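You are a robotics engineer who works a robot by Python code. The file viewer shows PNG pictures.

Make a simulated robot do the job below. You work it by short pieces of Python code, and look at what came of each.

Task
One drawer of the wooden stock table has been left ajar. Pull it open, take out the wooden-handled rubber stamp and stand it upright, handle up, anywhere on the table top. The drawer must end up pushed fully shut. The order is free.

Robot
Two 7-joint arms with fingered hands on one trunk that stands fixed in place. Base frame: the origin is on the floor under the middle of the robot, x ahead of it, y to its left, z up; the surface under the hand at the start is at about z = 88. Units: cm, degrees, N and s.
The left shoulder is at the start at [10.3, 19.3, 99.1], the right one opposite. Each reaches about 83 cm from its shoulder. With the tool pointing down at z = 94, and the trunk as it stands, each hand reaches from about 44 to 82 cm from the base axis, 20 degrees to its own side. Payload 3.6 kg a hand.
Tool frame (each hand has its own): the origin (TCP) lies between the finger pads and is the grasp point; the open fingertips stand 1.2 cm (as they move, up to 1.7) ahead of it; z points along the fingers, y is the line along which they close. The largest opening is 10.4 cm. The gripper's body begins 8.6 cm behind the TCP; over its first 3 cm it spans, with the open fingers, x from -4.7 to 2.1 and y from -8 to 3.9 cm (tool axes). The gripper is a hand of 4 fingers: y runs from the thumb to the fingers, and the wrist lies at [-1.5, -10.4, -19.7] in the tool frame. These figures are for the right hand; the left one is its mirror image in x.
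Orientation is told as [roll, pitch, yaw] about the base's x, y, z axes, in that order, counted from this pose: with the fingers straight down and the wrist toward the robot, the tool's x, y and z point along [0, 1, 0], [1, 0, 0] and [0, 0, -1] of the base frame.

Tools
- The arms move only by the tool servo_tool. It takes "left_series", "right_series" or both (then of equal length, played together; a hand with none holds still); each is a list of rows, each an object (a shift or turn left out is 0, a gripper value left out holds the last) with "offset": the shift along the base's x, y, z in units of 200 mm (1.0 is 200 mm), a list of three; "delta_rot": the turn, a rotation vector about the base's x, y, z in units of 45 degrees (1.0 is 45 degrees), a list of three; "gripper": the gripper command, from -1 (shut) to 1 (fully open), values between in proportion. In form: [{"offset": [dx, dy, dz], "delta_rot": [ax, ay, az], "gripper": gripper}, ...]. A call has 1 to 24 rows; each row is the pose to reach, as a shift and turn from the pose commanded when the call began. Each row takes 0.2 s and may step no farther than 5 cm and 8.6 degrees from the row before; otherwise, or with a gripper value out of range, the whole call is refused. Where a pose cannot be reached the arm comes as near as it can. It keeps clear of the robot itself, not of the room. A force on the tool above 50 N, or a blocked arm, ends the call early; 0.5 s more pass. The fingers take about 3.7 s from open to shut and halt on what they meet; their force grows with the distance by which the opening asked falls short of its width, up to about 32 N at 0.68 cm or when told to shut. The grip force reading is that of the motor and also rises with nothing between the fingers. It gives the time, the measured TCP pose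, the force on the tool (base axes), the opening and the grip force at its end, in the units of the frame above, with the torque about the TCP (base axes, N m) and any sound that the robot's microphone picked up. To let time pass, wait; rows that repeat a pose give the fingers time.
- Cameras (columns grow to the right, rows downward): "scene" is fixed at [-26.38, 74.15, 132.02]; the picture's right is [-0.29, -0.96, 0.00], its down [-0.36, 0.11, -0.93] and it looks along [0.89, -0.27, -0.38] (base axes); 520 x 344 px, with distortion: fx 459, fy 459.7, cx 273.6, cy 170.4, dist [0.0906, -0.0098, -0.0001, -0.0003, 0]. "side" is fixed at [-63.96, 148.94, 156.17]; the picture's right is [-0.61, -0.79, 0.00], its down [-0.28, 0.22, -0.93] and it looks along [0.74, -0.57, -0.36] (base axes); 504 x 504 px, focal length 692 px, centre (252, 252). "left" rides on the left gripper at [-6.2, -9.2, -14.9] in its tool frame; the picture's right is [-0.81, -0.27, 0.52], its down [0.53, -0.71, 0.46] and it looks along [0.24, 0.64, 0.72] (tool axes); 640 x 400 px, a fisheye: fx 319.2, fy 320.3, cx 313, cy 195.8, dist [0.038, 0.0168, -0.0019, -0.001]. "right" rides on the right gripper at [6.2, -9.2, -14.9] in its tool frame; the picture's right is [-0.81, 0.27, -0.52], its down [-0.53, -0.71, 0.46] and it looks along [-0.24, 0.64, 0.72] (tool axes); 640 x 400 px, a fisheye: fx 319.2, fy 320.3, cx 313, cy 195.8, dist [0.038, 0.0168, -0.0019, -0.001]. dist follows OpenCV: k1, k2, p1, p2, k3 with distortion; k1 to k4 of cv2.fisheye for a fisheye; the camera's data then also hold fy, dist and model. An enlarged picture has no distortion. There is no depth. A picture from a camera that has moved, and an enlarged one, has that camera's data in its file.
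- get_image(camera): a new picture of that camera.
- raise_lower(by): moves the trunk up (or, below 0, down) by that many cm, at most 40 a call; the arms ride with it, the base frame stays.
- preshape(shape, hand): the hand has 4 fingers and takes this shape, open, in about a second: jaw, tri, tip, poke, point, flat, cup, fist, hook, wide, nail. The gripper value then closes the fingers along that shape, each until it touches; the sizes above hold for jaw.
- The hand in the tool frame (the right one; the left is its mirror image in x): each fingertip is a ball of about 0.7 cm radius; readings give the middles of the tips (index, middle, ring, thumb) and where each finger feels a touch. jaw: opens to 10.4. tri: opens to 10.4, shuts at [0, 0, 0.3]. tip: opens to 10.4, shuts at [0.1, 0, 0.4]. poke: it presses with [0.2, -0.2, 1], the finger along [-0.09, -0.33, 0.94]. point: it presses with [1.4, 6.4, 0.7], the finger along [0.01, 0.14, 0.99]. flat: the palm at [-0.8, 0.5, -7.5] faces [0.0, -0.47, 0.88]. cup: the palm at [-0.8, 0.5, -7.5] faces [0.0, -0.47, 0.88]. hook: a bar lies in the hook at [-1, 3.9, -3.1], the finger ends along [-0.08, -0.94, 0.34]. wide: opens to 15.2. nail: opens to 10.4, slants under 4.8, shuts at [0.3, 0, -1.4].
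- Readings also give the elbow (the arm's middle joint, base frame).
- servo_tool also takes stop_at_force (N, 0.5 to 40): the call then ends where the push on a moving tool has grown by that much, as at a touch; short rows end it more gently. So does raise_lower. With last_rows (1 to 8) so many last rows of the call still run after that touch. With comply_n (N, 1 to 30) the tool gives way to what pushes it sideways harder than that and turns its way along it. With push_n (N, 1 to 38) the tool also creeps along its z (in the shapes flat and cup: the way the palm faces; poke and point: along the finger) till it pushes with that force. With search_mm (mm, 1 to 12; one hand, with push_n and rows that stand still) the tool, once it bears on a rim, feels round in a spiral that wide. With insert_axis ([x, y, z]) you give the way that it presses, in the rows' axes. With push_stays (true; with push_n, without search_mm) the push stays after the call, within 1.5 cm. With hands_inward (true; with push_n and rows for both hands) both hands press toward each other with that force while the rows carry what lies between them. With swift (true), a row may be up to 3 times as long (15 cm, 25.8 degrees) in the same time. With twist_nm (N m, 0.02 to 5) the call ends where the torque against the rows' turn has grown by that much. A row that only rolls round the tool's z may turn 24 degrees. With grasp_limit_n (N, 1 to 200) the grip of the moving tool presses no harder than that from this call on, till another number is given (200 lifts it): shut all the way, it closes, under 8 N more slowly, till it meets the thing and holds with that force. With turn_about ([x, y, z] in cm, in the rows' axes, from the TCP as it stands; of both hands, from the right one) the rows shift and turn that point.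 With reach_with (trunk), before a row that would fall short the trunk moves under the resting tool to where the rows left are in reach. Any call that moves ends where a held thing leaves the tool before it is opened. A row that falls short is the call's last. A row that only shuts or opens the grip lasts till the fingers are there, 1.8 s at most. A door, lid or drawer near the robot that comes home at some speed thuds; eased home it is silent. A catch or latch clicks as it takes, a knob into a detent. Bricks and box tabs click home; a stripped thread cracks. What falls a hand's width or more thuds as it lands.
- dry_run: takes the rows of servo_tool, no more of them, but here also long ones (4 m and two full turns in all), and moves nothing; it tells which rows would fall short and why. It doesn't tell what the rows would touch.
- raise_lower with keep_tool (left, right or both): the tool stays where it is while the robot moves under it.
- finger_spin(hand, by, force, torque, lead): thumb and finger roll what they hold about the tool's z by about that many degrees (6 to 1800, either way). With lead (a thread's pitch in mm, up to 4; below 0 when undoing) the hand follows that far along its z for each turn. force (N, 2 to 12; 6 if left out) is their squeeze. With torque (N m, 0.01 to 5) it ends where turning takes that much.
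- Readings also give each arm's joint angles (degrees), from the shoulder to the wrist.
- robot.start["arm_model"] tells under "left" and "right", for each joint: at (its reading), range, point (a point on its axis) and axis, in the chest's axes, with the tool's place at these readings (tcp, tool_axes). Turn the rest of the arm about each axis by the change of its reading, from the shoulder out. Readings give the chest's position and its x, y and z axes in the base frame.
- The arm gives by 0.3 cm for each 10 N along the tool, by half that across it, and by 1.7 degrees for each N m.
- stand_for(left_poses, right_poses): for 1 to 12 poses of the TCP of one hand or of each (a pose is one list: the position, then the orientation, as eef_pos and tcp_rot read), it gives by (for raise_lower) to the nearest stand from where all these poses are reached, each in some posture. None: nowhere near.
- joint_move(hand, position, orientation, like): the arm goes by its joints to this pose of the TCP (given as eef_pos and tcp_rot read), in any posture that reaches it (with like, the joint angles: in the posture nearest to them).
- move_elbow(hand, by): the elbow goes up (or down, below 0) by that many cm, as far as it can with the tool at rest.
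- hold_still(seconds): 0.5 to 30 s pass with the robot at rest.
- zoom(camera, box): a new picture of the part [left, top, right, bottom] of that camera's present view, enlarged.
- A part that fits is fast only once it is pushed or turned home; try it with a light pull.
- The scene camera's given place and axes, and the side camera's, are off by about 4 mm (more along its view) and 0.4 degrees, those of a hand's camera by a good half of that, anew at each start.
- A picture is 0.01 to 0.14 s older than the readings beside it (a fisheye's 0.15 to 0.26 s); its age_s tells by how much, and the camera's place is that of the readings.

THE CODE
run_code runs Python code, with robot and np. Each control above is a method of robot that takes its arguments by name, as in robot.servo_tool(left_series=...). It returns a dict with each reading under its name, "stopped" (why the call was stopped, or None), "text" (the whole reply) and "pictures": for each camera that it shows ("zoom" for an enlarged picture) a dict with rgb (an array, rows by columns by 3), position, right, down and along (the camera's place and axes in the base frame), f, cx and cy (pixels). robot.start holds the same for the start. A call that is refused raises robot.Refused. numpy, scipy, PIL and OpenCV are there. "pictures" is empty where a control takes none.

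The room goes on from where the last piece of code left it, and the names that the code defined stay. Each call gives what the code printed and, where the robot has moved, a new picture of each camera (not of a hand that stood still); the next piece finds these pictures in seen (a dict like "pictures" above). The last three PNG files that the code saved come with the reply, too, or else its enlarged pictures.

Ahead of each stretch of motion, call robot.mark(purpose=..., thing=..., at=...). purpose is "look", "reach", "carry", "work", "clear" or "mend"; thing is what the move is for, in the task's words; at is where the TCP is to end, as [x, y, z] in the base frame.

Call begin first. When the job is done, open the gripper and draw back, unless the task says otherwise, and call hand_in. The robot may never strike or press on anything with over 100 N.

Request:
begin()

```text
The code runs in /workdir/runs/start0.
time_s: 0.0
left_eef_pos: [32.82, 42.96, 112.83]
left_tcp_rot: [0.1, -0.1, 0.0]
left_wrist_force: [-0.9, -0.5, 0.2]
left_wrist_torque: [-0.01, -0.02, -0.05]
left_gripper_width: 10.37
left_grip_force: 0.0
left_shape: jaw
left_fingertips: [[-0.63, 5.78, 0.24], [1.13, 5.89, 0.35], [2.83, 6.05, 0.02], [-0.05, -5.93, 0.25]]
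left_joint angles: [82.0, 117.3, 4.5, 98.9, 118.8, -96.4, 10.0]
left_elbow: [2.67, 47.16, 111.6]
right_eef_pos: [48.8, 8.21, 107.98]
right_tcp_rot: [0.0, 0.0, 0.1]
right_wrist_force: [0.2, 0.0, -0.4]
right_wrist_torque: [0.02, -0.02, 0.03]
right_gripper_width: 10.36
right_grip_force: 0.0
right_shape: jaw
right_fingertips: [[0.57, 5.83, 0.27], [-1.15, 5.91, 0.42], [-2.8, 5.85, 0.01], [0.09, -5.88, 0.18]]
right_joint angles: [160.2, 6.4, -72.6, 86.6, -96.4, 106.4, -101.5]
right_elbow: [36.75, -19.95, 116.5]
trunk travel left (down, up): [-21.9, 31.7]
chest position: [8.65, -0.12, 100.36]
chest axes: [[0.7839, 0.0003, -0.6209], [-0.0004, 1.0, 0.0], [0.6209, 0.0002, 0.7839]]
at 0 s; pictures: scene, right, left, side
```

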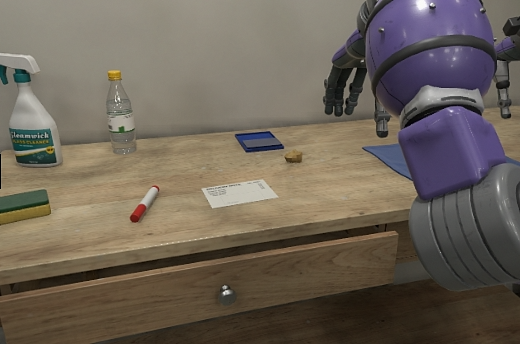

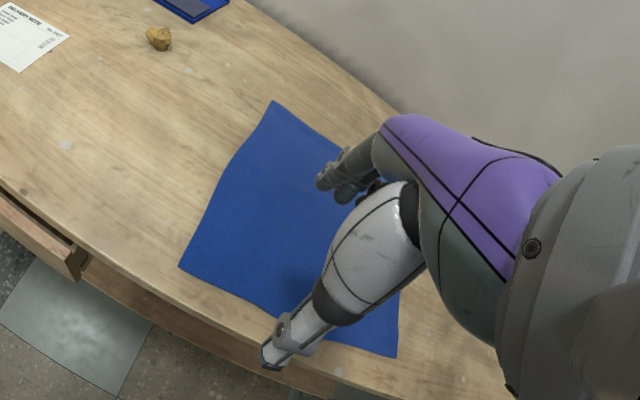

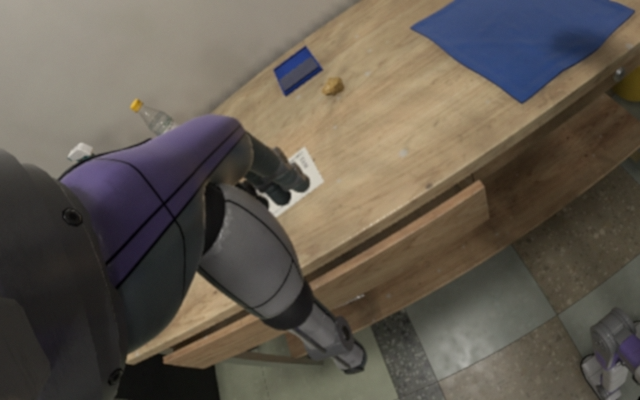

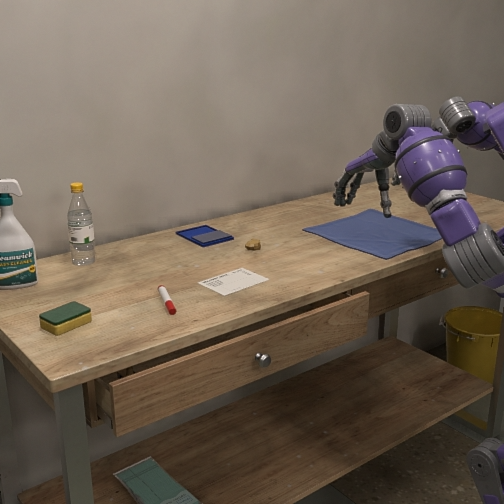

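```python
import cv2, json
from PIL import Image
print(robot.start.keys())
for k,p in robot.start['pictures'].items():
    print(k,{a:b for a,b in p.items() if a!='rgb'})
print(json.dumps(robot.start['arm_model'],default=str))
z1=robot.zoom(camera='scene',box=[190,265,270,325])
z2=robot.zoom(camera='side',box=[220,320,304,404])
z3=robot.zoom(camera='side',box=[60,250,400,460])
for z in (z1,z2,z3): print({a:b for a,b in z['pictures']['zoom'].items() if a!='rgb'}, z['pictures']['zoom']['rgb'].shape)
```

```text
dict_keys(['stopped', 'text', 'time_s', 'left_eef_pos', 'left_tcp_rot', 'left_wrist_force', 'left_wrist_torque', 'left_gripper_width', 'left_grip_force', 'left_shape', 'left_fingertips', 'left_joint angles', 'left_elbow', 'right_eef_pos', 'right_tcp_rot', 'right_wrist_force', 'right_wrist_torque', 'right_gripper_width', 'right_grip_force', 'right_shape', 'right_fingertips', 'right_joint angles', 'right_elbow', 'trunk travel left (down, up)', 'chest position', 'chest axes', 'pictures', 'arm_model'])
scene {'position': array([-26.38,  74.15, 132.02]), 'right': array([-0.2898, -0.9571,  0.    ]), 'down': array([-0.3605,  0.1091, -0.9264]), 'along': array([ 0.8866, -0.2684, -0.3766]), 'f': 459.0, 'cx': 273.6, 'cy': 170.4, 'fy': 459.7, 'dist': array([ 0.0906, -0.0098, -0.0001, -0.0003,  0.    ]), 'model': 'radial', 'age_s': 0.017}
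right {'position': array([ 39.72,  14.32, 122.82]), 'right': array([ 0.2769, -0.8095,  0.5176]), 'down': array([-0.7121, -0.5346, -0.4551]), 'along': array([ 0.6451, -0.2426, -0.7246]), 'f': 319.2, 'cx': 313.0, 'cy': 195.8, 'fy': 320.3, 'dist': array([ 0.038 ,  0.0168, -0.0019, -0.001 ]), 'model': 'fisheye', 'age_s': 0.225}
left {'position': array([ 23.67,  36.81, 127.65]), 'right': array([-0.2736, -0.8098, -0.519 ]), 'down': array([-0.7141,  0.5325, -0.4544]), 'along': array([ 0.6443,  0.2464, -0.724 ]), 'f': 319.2, 'cx': 313.0, 'cy': 195.8, 'fy': 320.3, 'dist': array([ 0.038 ,  0.0168, -0.0019, -0.001 ]), 'model': 'fisheye', 'age_s': 0.234}
side {'position': array([-63.96, 148.94, 156.17]), 'right': array([-0.6128, -0.7903,  0.    ]), 'down': array([-0.2808,  0.2177, -0.9348]), 'along': array([ 0.7387, -0.5728, -0.3553]), 'f': 692.4, 'cx': 252.0, 'cy': 252.0, 'age_s': 0.021}
{"left": {"at": [82.01, 117.35, 4.49, 98.91, 118.77, -96.39, 9.99], "range": [[-66.0, 170.0], [-23.0, 147.0], [-147.0, 147.0], [2.0, 144.0], [-164.0, 164.0], [-115.0, 115.0], [-172.0, 172.0]], "point": [[2.0, 12.46, 0.0], [2.0, 19.26, 0.0], [-2.26, 27.57, 0.6], [-11.99, 46.87, 4.9], [-11.99, 47.82, 14.52], [-9.26, 44.43, 33.61], [-3.93, 44.43, 32.23]], "axis": [[0.0, -1.0, 0.0], [0.139, 0.0, 0.9903], [0.4549, -0.8882, -0.0639], [0.8878, 0.458, -0.0456], [-0.1394, 0.1731, -0.975], [-0.0427, -0.9847, -0.1688], [-0.9676, -0.0013, 0.2523]], "slides": [false, false, false, false, false, false, false], "tcp": [11.18, 42.96, 24.64], "tool_axes": [[-0.0011, 1.0, 0.0009], [0.7839, 0.0003, 0.6209], [0.6209, 0.0013, -0.7839]]}, "right": {"at": [160.22, 6.37, -72.59, 86.6, -96.35, 106.4, -101.5], "range": [[-66.0, 170.0], [-23.0, 147.0], [-147.0, 147.0], [2.0, 144.0], [-164.0, 164.0], [-115.0, 115.0], [-172.0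, 172.0]], "point": [[2.0, -12.46, 0.0], [2.0, -19.26, 0.0], [5.15, -20.3, 8.75], [11.77, -19.96, 29.76], [10.72, -11.78, 34.81], [6.31, 6.63, 39.83], [11.63, 6.63, 38.44]], "axis": [[0.0, -1.0, 0.0], [0.941, 0.0, -0.3383], [0.3363, -0.111, 0.9352], [-0.9092, -0.2973, 0.2916], [-0.2253, 0.94, 0.256], [-0.2475, 0.1989, -0.9482], [0.9676, 0.0004, -0.2525]], "slides": [false, false, false, false, false, false, false], "tcp": [26.74, 8.13, 30.85], "tool_axes": [[-0.0005, 1.0, -0.0003], [0.784, 0.0006, 0.6208], [0.6208, 0.0, -0.784]]}}
{'position': array([-26.38,  74.15, 132.02]), 'right': array([-0.2898, -0.9571,  0.    ]), 'down': array([-0.3605,  0.1091, -0.9264]), 'along': array([ 0.8866, -0.2684, -0.3766]), 'f': 2695.5, 'cx': 514.1, 'cy': -550.9, 'age_s': 0.017} (347, 520, 3)
{'position': array([-63.96, 148.94, 156.17]), 'right': array([-0.6128, -0.7903,  0.    ]), 'down': array([-0.2808,  0.2177, -0.9348]), 'along': array([ 0.7387, -0.5728, -0.3553]), 'f': 4154.2, 'cx': 192.0, 'cy': -408.0, 'age_s': 0.021} (504, 504, 3)
{'position': array([-63.96, 148.94, 156.17]), 'right': array([-0.6128, -0.7903,  0.    ]), 'down': array([-0.2808,  0.2177, -0.9348]), 'along': array([ 0.7387, -0.5728, -0.3553]), 'f': 1026.3, 'cx': 284.6, 'cy': 130.4, 'age_s': 0.021} (504, 504, 3)
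at 0 s; pictures: 002_zoom.png, 003_zoom.png, 004_zoom.png
```

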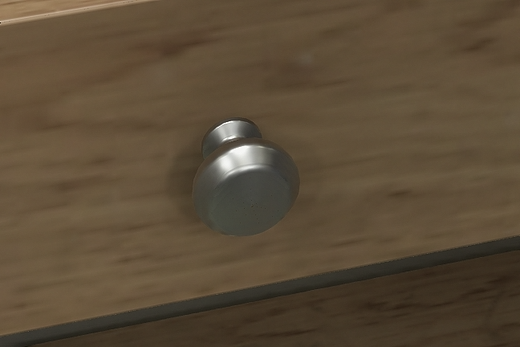

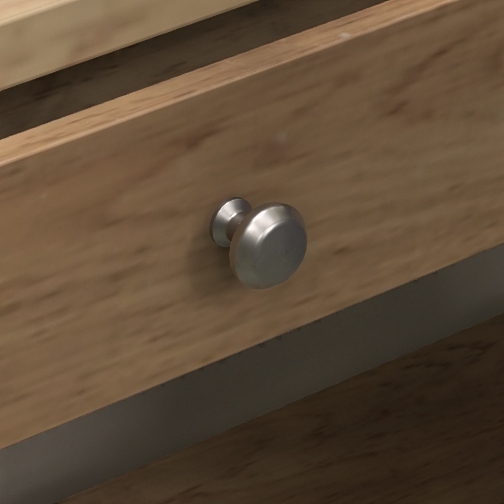

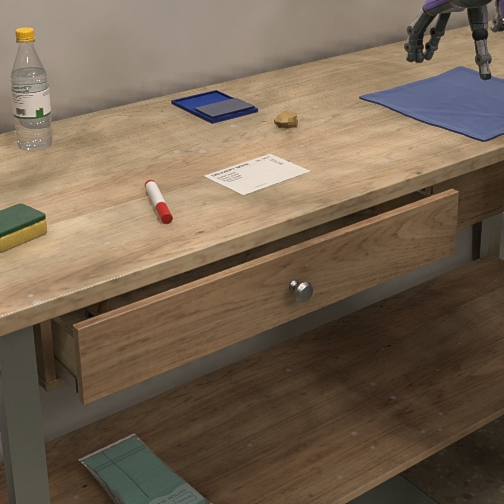

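```python
def ray(p,u,v):
    fy=p.get('fy',p['f'])
    K=np.array([[p['f'],0,p['cx']],[0,fy,p['cy']],[0,0,1.]])
    pt=np.array([[[u,v]]],float)
    m=p.get('model')
    if m=='fisheye': n=cv2.fisheye.undistortPoints(pt,K,np.array(p['dist'],float))[0,0]
    elif m=='radial': n=cv2.undistortPoints(pt,K,np.array(p['dist'],float))[0,0]
    else: n=np.array([(u-p['cx'])/p['f'],(v-p['cy'])/fy])
    d=n[0]*np.array(p['right'])+n[1]*np.array(p['down'])+np.array(p['along'])
    return np.array(p['position'],float),d/np.linalg.norm(d)
def proj(p,X):
    X=np.atleast_2d(np.array(X,float))-p['position']
    c=np.stack([X@p['right'],X@p['down'],X@p['along']],1)
    fy=p.get('fy',p['f'])
    K=np.array([[p['f'],0,p['cx']],[0,fy,p['cy']],[0,0,1.]])
    m=p.get('model')
    if m=='fisheye': r=cv2.fisheye.projectPoints(c[None],np.zeros(3),np.zeros(3),K,np.array(p['dist'],float))[0][0]
    else: r=cv2.projectPoints(c,np.zeros(3),np.zeros(3),K,np.array(p['dist'],float) if m else np.zeros(5))[0][:,0]
    return r
def tri(*rs):
    A=np.zeros((3,3));b=np.zeros(3)
    for o,d in rs:
        M=np.eye(3)-np.outer(d,d);A+=M;b+=M@o
    X=np.linalg.solve(A,b)
    return X.round(2),[round(float(np.linalg.norm(np.cross(X-o,d))),2) for o,d in rs]
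def onpl(r,val,ax=2):
    o,d=r;return (o+d*(val-o[ax])/d[ax]).round(2)
def Z(cam,box):
    return robot.zoom(camera=cam,box=box)['pictures']['zoom']
Z1,Z2,Z3=[z['pictures']['zoom'] for z in (z1,z2,z3)]
print('knob face',tri(ray(Z1,250,200),ray(Z2,277,254)))
print('knob base',tri(ray(Z1,231,145),ray(Z2,231,222)))
S=robot.start['pictures']
print('right top corner',tri(ray(S['scene'],398,232),ray(S['side'],369,293),ray(S['left'],482,182),ray(S['right'],67,263)))
print('right bottom corner',tri(ray(S['scene'],391,284),ray(S['side'],367,338),ray(S['left'],490,218),ray(S['right'],75,282)))
print('left top corner',tri(ray(S['side'],112,384),ray(S['left'],163,359)))
Z4=Z('left',[320,265,400,325])
Z5=Z('scene',[330,200,430,290])
Z6=Z('side',[50,350,150,450])
```

```text
knob face (array([43.52, 61.71, 77.09]), [0.37, 0.37])
knob base (array([46.24, 61.79, 77.29]), [0.37, 0.37])
right top corner (array([45.89, 25.8 , 83.92]), [0.63, 0.62, 0.51, 0.4])
right bottom corner (array([45.62, 26.17, 71.42]), [0.62, 0.83, 0.24, 0.39])
left top corner (array([46.25, 98.5 , 83.83]), [0.29, 0.29])
at 0 s; pictures: 005_zoom.png, 006_zoom.png, 007_zoom.png
```

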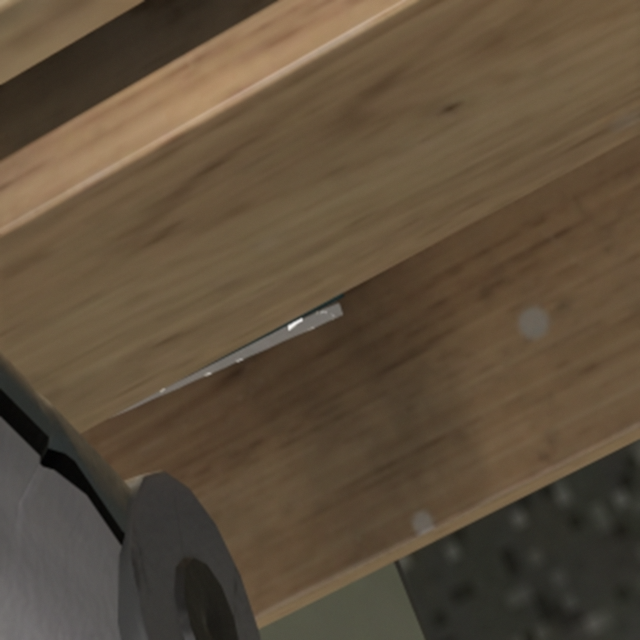

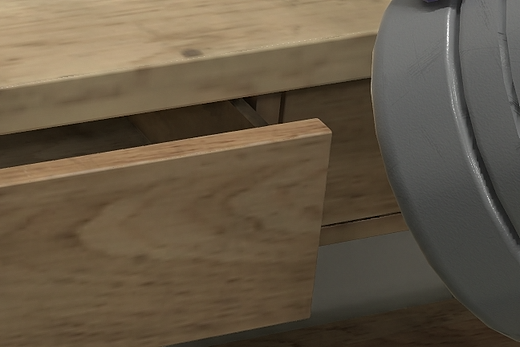

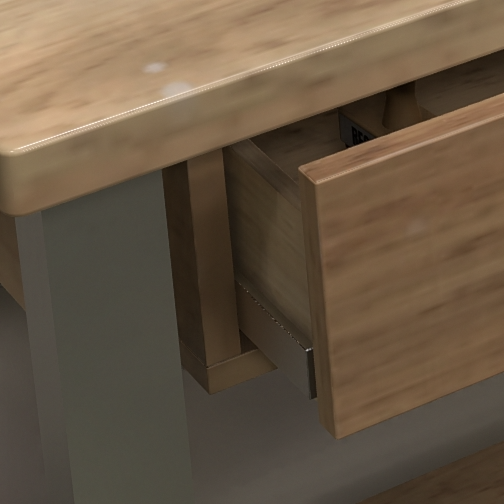

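```python
Z7=Z('side',[100,335,184,419])
Z8=Z('scene',[0,240,130,330])
Z9=Z('scene',[100,225,260,320])
for z in (73,75,77): print(onpl(ray(Z6,355,135),z))
print('table corner', onpl(ray(Z6,10,152),88))
print('table edge', onpl(ray(Z6,480,8),88), onpl(ray(Z5,0,90),88),onpl(ray(Z5,375,34),88))
print(tri(ray(Z5,191,52),ray(S['left'],429,185),ray(S['right'],23,192)))
```

```text
[63.79 88.06 73.  ]
[60.72 89.53 75.  ]
[57.65 90.99 77.  ]
table corner [ 47.49 109.69  88.  ]
table edge [46.39 90.53 88.  ] [48.53 43.48 88.  ] [48.52 21.62 88.  ]
(array([47.96, 33.18, 88.83]), [0.15, 0.25, 0.14])
at 0 s; pictures: 008_zoom.png, 009_zoom.png, 010_zoom.png
```

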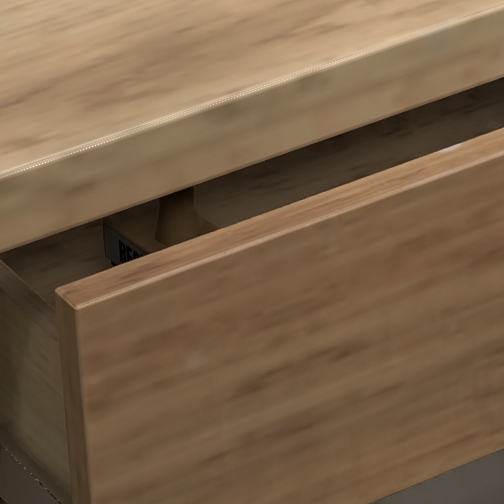

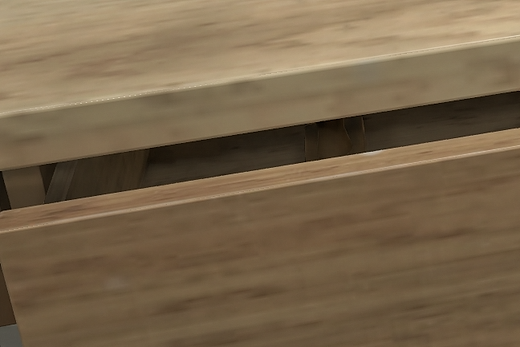

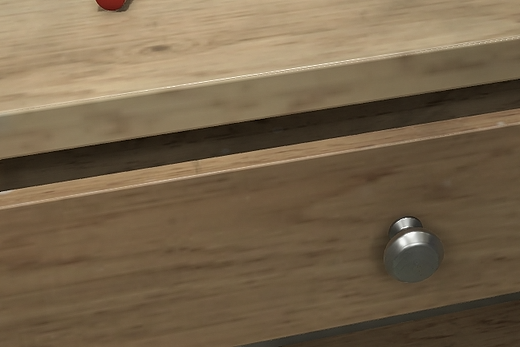

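```python
print('stamp neck',tri(ray(Z7,177,215),ray(Z8,333,140)))
def up(p,name,s=2,gain=1):
    im=np.clip(p['rgb'].astype(float)*gain,0,255).astype(np.uint8)
    Image.fromarray(cv2.resize(im,None,fx=s,fy=s,interpolation=cv2.INTER_CUBIC)).save(name)
Za=Z('scene',[185,120,325,215])
Zb=Z('side',[170,205,280,315])
Zc=Z('left',[240,35,420,215])
up(Za,'a.png');up(Zb,'b.png');up(Zc,'c.png',1.5)
```

```text
stamp neck (array([61.72, 86.8 , 75.48]), [0.37, 0.37])
at 0 s; pictures: a.png, b.png, c.png
```

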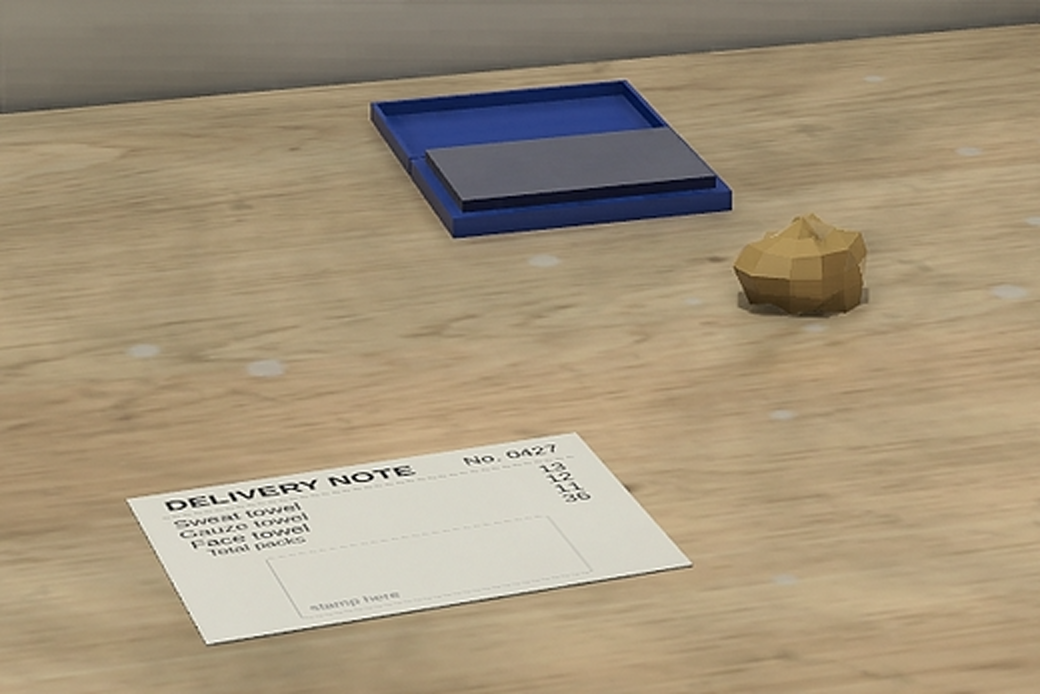

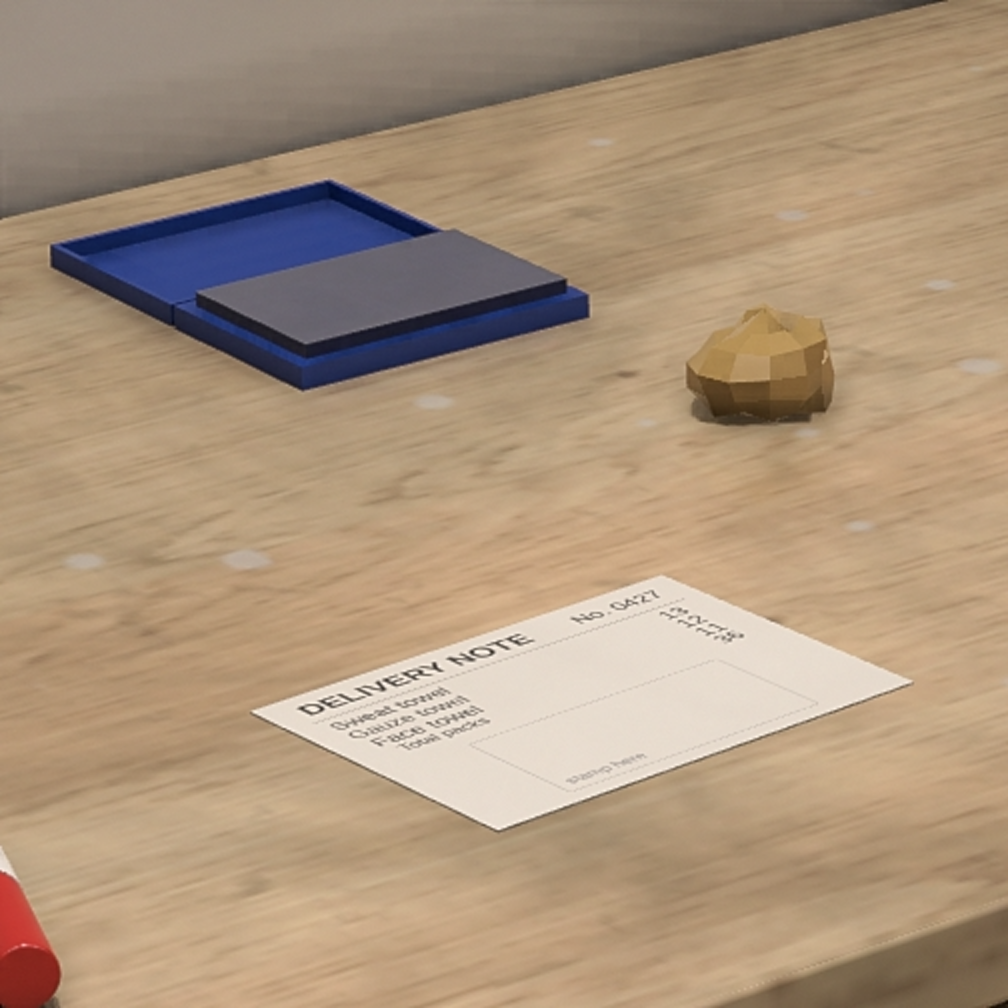

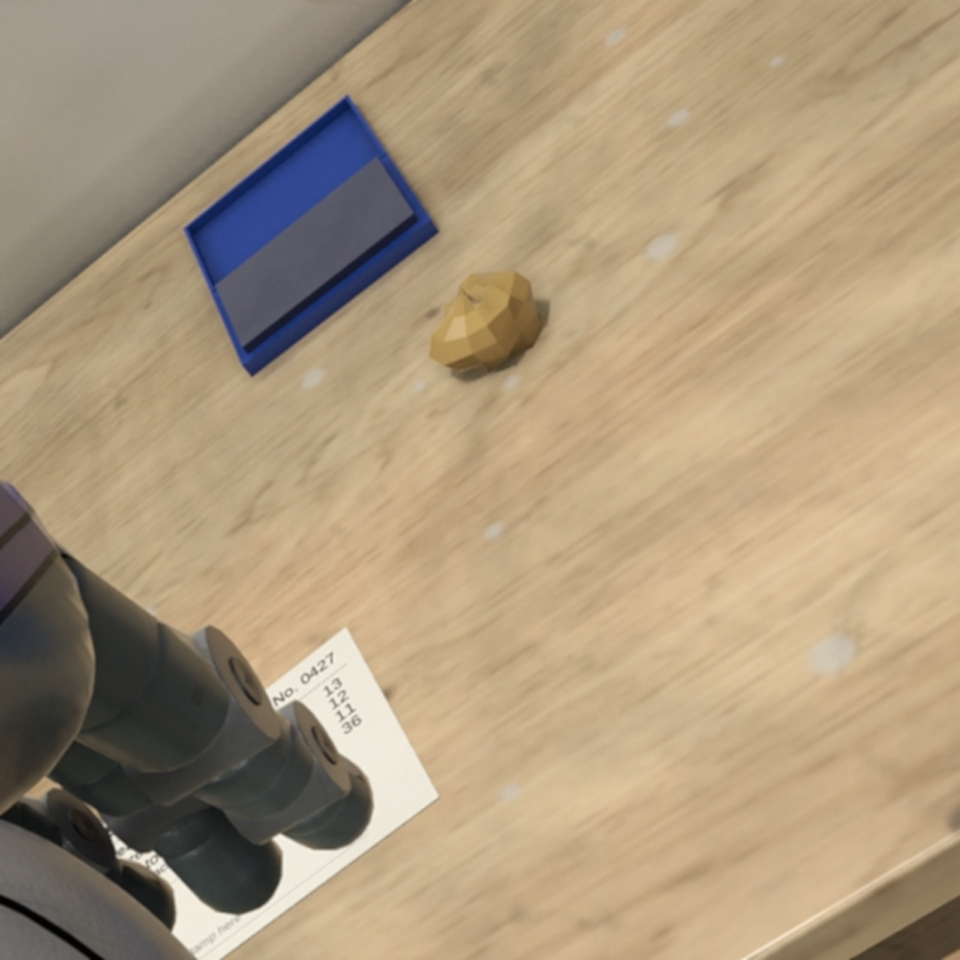

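```python
Zd=Z('right',[0,0,200,200])
Ze=Z('left',[410,140,520,250])
Zf=Z('left',[115,295,215,395])
up(Zd,'a.png',1.5);up(Ze,'b.png',1);up(Zf,'c.png',1)
```

```text
at 0 s; pictures: a.png, b.png, c.png
```

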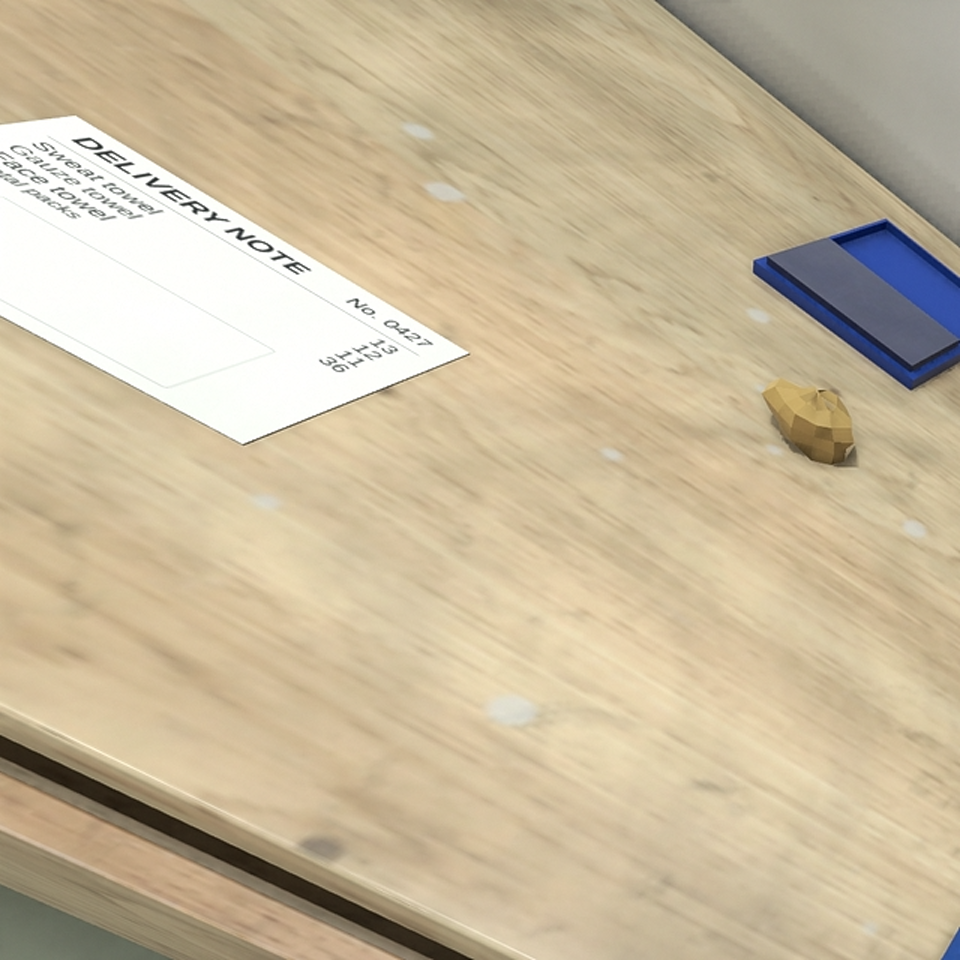

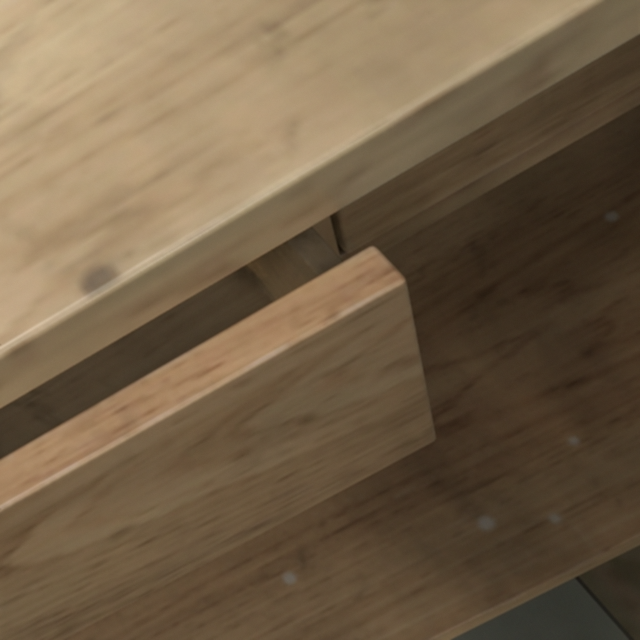

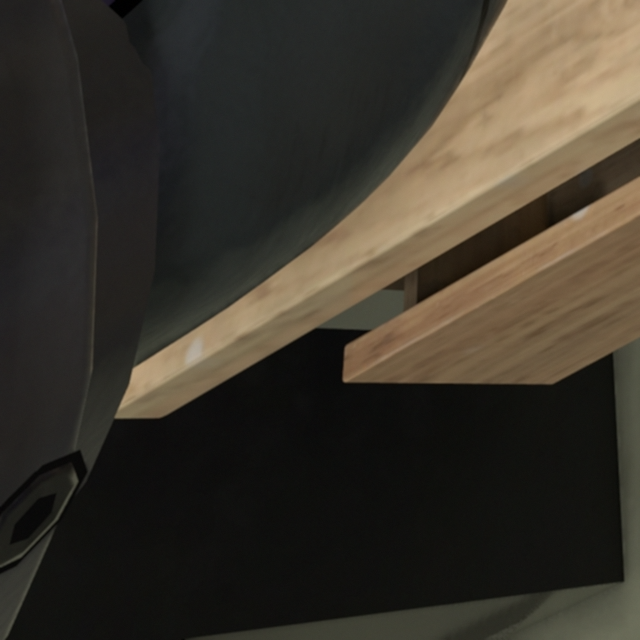

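```python
Zg=Z('right',[0,175,120,295])
Zh=Z('side',[315,245,415,345])
Zi=Z('side',[400,235,484,319])
up(Zg,'a.png',1);up(Zh,'b.png',2);up(Zi,'c.png',1,1.6)
```

```text
at 0 s; pictures: a.png, b.png, c.png
```

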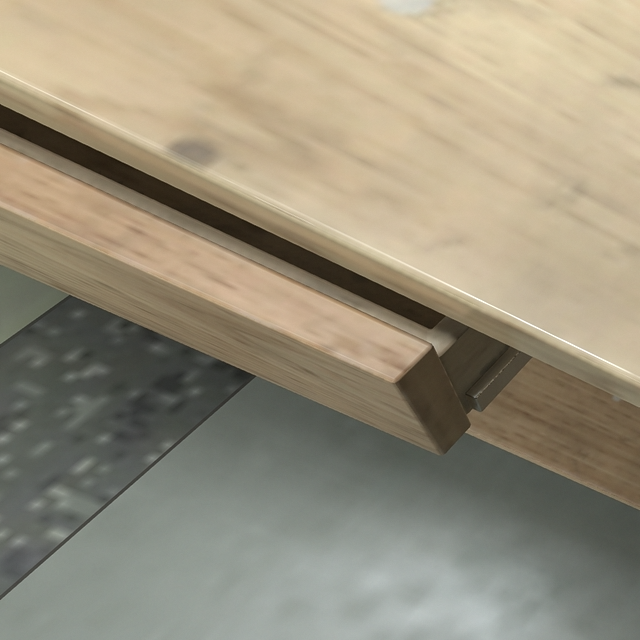

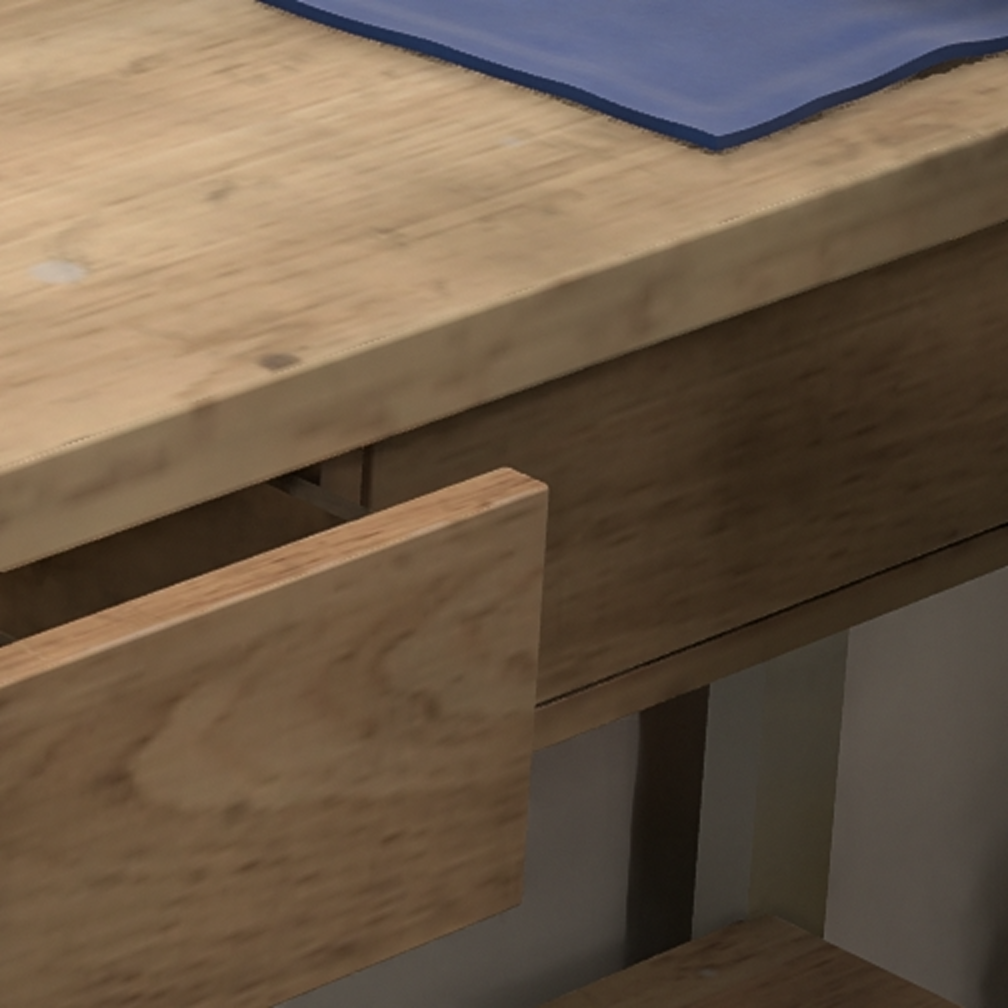

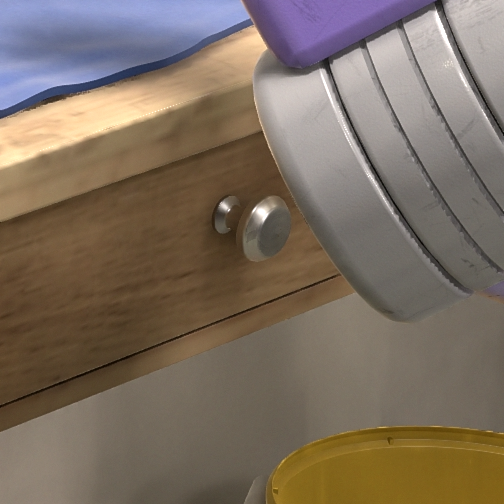

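```python
from scipy.spatial.transform import Rotation as R, Slerp
from scipy.optimize import least_squares
np.set_printoptions(suppress=True,precision=2,linewidth=160)
def o(cam,p,u,v,s=1): return (cam,p,(u+.5)/s-.5,(v+.5)/s-.5)
A=lambda u,v:o('scene',Za,u,v,2);B=lambda u,v:o('side',Zb,u,v,2);C=lambda u,v:o('left',Zc,u,v,1.5);D=lambda u,v:o('right',Zd,u,v,1.5)
obs={
 't_p1':[A(127,498),B(251,712),D(76,116)],
 't_p2':[A(575,432),B(662,575),C(346,628),D(470,353)],
 't_p3':[A(692,566),B(913,682),C(438,797),D(244,444)],
 't_p4':[A(208,644),B(498,830)],
 't_s1':[A(543,261),B(433,402),C(313,378),D(758,316)],
 't_s2':[A(782,415),B(859,526),C(494,531),D(611,454)],
 't_s3':[A(1008,292),B(979,367),C(662,247),D(914,528)],
 't_s4':[A(265,368),B(247,560),D(445,192)],
 't_s5':[A(144,351),B(84,562),D(417,131)],
 't_s6':[A(969,152),B(939,285),C(679,118)],
 't_s7':[A(873,78),B(792,215),C(616,37)],
 't_s8':[C(831,655),D(511,711),o('side',Zh,58,271,2)],
 't_k':[o('scene',Z5,191,52),o('side',Zh,277,361,2),o('left',Ze,99,278),o('right',Zg,193,152)],
 't_i1':[A(453,238),B(303,390),C(252,376),D(753,273)],
 't_i2':[A(732,209),B(590,317),C(438,231),D(912,389)],
 'i3':[A(370,103),B(50,246),C(184,229),D(885,219)],
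 'f_rt':[o('scene',Z5,331,132),o('side',Zh,547,487,2),o('left',Ze,405,282),o('right',Zg,394,382)],
 'f_rb':[o('scene',Z5,311,318),o('side',Zh,521,902,2),o('left',Ze,436,440),o('right',Zg,443,455)],
 'f_lt':[o('side',Z7,74,308),o('left',Zf,342,382)],
 'f_lb':[o('side',Z6,336,438),o('left',Zf,553,385)],
 'kface':[o('scene',Z1,250,200),o('side',Z2,277,254)],
 'f_kbase':[o('scene',Z1,231,145),o('side',Z2,231,222)],
 'stamp':[o('side',Z7,177,215),o('scene',Z8,333,140)],
}
cams=['scene','side','left','right']
def corr(cam,p,cp):
    M=np.stack([p['right'],p['down'],p['along']],1)
    c=cp[cam]
    M2=M@R.from_rotvec(np.radians(c[3:])).as_matrix()
    q=dict(p);q['position']=p['position']+M@c[:3];q['right'],q['down'],q['along']=M2.T
    return q
def BA():
    names=list(obs)
    X0=np.array([tri(*[ray(p,u,v) for c,p,u,v in obs[n]])[0] for n in names])
    def res(x):
        cp={c:x[6*i:6*i+6] for i,c in enumerate(cams)}
        zt,xf,k=x[24:27];X=x[27:].reshape(-1,3);r=[]
        for c in cams:
            s=1 if c in('scene','side') else .55
            r+=list(cp[c]/(s*np.array([.3,.3,.5,.3,.3,.3])))
        P=dict(zip(names,X))
        for n,Xi in P.items():
            for c,p,u,v in obs[n]:
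                r+=list((proj(corr(c,p,cp),Xi)[0]-[u+.5,v+.5])/(8 if n=='stamp' else 1.5))
            if n.startswith('t_'): r.append((Xi[2]-zt)/.04)
            if n.startswith('f_'): r.append((Xi[0]-xf-k*(Xi[1]-62))/.06)
        r+=[(P['f_rt'][2]-P['f_lt'][2])/.05,(P['f_rb'][2]-P['f_lb'][2])/.05,(P['f_rt'][1]-P['f_rb'][1])/.05,(P['f_lt'][1]-P['f_lb'][1])/.05]
        return np.array(r)
    s=least_squares(res,np.r_[np.zeros(24),88,46,0,X0.ravel()],loss='soft_l1')
    x=s.x
    cp={c:x[6*i:6*i+6] for i,c in enumerate(cams)}
    print(cp,x[24:26],np.degrees(x[26]),s.cost)
    P=dict(zip(names,x[27:].reshape(-1,3)))
    return cp,P
CP,P=BA()
for n in P: print(n,P[n])
def cr(cam,p,u,v,s=1): return ray(corr(cam,p,CP),(u+.5)/s,(v+.5)/s)
```

```text
{'scene': array([-0.1 ,  0.04,  0.2 , -0.32, -0.18, -0.1 ]), 'side': array([ 0.08,  0.13, -0.12,  0.17, -0.02,  0.03]), 'left': array([ 0.03, -0.07,  0.01, -0.04,  0.03, -0.  ]), 'right': array([-0.02, -0.02, -0.18, -0.08,  0.04,  0.07])} [88.31 45.41] -0.035895731150933176 104.97698700329123
t_p1 [69.21 62.8  88.33]
t_p2 [70.27 48.06 88.32]
t_p3 [59.84 47.32 88.31]
t_p4 [58.85 61.99 88.31]
t_s1 [86.01 44.94 88.3 ]
t_s2 [69.89 41.1  88.3 ]
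t_s3 [78.18 29.7  88.3 ]
t_s4 [78.68 56.66 88.3 ]
t_s5 [81.38 60.43 88.3 ]
t_s6 [84.93 25.85 88.31]
t_s7 [93.33 25.31 88.32]
t_s8 [55.63 33.73 88.31]
t_k [48.05 33.39 88.31]
t_i1 [89.29 47.56 88.31]
t_i2 [89.32 36.59 88.32]
i3 [103.79  47.61  89.09]
f_rt [45.43 26.16 83.78]
f_rb [45.44 26.14 71.99]
f_lt [45.4  98.64 83.79]
f_lb [45.39 98.62 71.99]
kface [42.57 62.27 77.7 ]
f_kbase [45.39 62.3  77.8 ]
stamp [60.86 87.07 75.88]
at 0 s; pictures: none, as the robot has not moved
```

```python
print('edge',onpl(cr('right',Zg,300,222),88.2),onpl(cr('side',Z6,10,152),88.2),onpl(cr('left',Ze,320,166),88.2))
print('edge underside',onpl(cr('side',Z7,250,172),47.3,0))
print('closed front (lower edge of other drawer)',onpl(cr('side',Zh,600,683,2),72),onpl(cr('scene',Z5,360,219),72),onpl(cr('side',Zi,200,326),72))
R0=np.array([[0,1,0],[1,0,0],[0,0,-1.]]).T
def rot(rpy): return R.from_euler('xyz',rpy,degrees=True)
def axes(r): return r.as_matrix()@R0
from scipy.interpolate import PchipInterpolator, CubicSpline
last=robot.start
cmd={'p':np.array(last['left_eef_pos']),'r':rot(last['left_tcp_rot']),'g':1.0}
def G(w): return float(np.clip(w/5.2-1,-1,1))
def mkrows(ps,rs,gs=None):
    rows=[]
    for i,(p,r) in enumerate(zip(ps,rs)):
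        d={'offset':[float(v) for v in (np.array(p)-cmd['p'])/20],'delta_rot':[float(v) for v in (r*cmd['r'].inv()).as_rotvec(degrees=True)/45]}
        if gs is not None and gs[i] is not None: d['gripper']=float(gs[i])
        rows.append(d)
    return rows
def steps(ps,rs):
    P_=np.vstack([cmd['p'],ps]);R_=[cmd['r']]+list(rs)
    return np.linalg.norm(np.diff(P_,axis=0),axis=1),np.array([np.degrees((R_[i+1]*R_[i].inv()).magnitude()) for i in range(len(ps))])
def bez(pts,t):
    pts=[np.array(p,float) for p in pts]
    while len(pts)>1: pts=[(1-t)*a+t*b for a,b in zip(pts,pts[1:])]
    return pts[0]
def ease(n,k=.25):
    t=(np.arange(n)+.5)/n;v=np.minimum(1,np.minimum(t,1-t)/k);return np.cumsum(v)/v.sum()
def show(r):
    print('stopped:',r['stopped'])
    print('\n'.join(l for l in r['text'].split('\n') if not l.startswith('right_')))
def go(ps,rs,gs=None,**kw):
    global last
    last=robot.servo_tool(left_series=mkrows(ps,rs,gs),**kw)
    if last['stopped']: cmd['p']=np.array(last['left_eef_pos']);cmd['r']=rot(last['left_tcp_rot'])
    else: cmd['p']=np.array(ps[-1],float);cmd['r']=rs[-1]
    show(last);return last
def slerp(a,b,t): return R.from_rotvec((b*a.inv()).as_rotvec()*min(1,max(0,t)))*a
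for a in (45,60,75):
    Rk=R.from_euler('y',-a,degrees=True)*rot([0,0,90])
    zt=axes(Rk)[:,2];K=np.array([43.6,62.35,78.1])
    Rs=rot([0,-20,70])
    d=robot.dry_run(left_series=mkrows([K-5*zt,K,K-[25,0,0],K-[25,0,0]-5*zt,[16,66,92],[36,85,92],[36,87,80]],[Rk]*4+[slerp(Rk,Rs,.4),Rs,Rs]))
    print(a,d['text'])
```

```text
edge [47.62 30.02 88.2 ] [ 47.58 109.61  88.2 ] [47.57 26.78 88.2 ]
edge underside [47.3  90.98 85.28]
closed front (lower edge of other drawer) [53.21 14.76 72.  ] [53.25 18.17 72.  ] [ 53.49 -11.27  72.  ]
45 left hand would fall short: row 3, 4, 5, 6 (row 3: joint 2, 7 at its end (1 is at the shoulder); short by 2.6 cm and 0.0 degrees; another posture of the arm reaches the last pose; with reach_with the robot looks for a place from which the rows are in reach)
left fingertips at the last pose, as now bent (base frame): [[38.5, 92.0, 81.6], [36.9, 92.7, 81.6], [35.3, 93.3, 82.0], [34.1, 81.8, 77.7]]
60 left hand would fall short: row 3, 4, 5, 6 (row 3: joint 2, 7 at its end (1 is at the shoulder); short by 7.1 cm and 0.0 degrees; another posture of the arm reaches the last pose; with reach_with the robot looks for a place from which the rows are in reach)
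left fingertips at the last pose, as now bent (base frame): [[38.5, 92.0, 81.6], [36.9, 92.7, 81.6], [35.3, 93.3, 82.0], [34.1, 81.8, 77.7]]
75 every row is in reach
left fingertips at the last pose, as now bent (base frame): [[38.5, 92.0, 81.6], [36.9, 92.7, 81.6], [35.3, 93.3, 82.0], [34.1, 81.8, 77.7]]
at 0 s; pictures: scene, side
```

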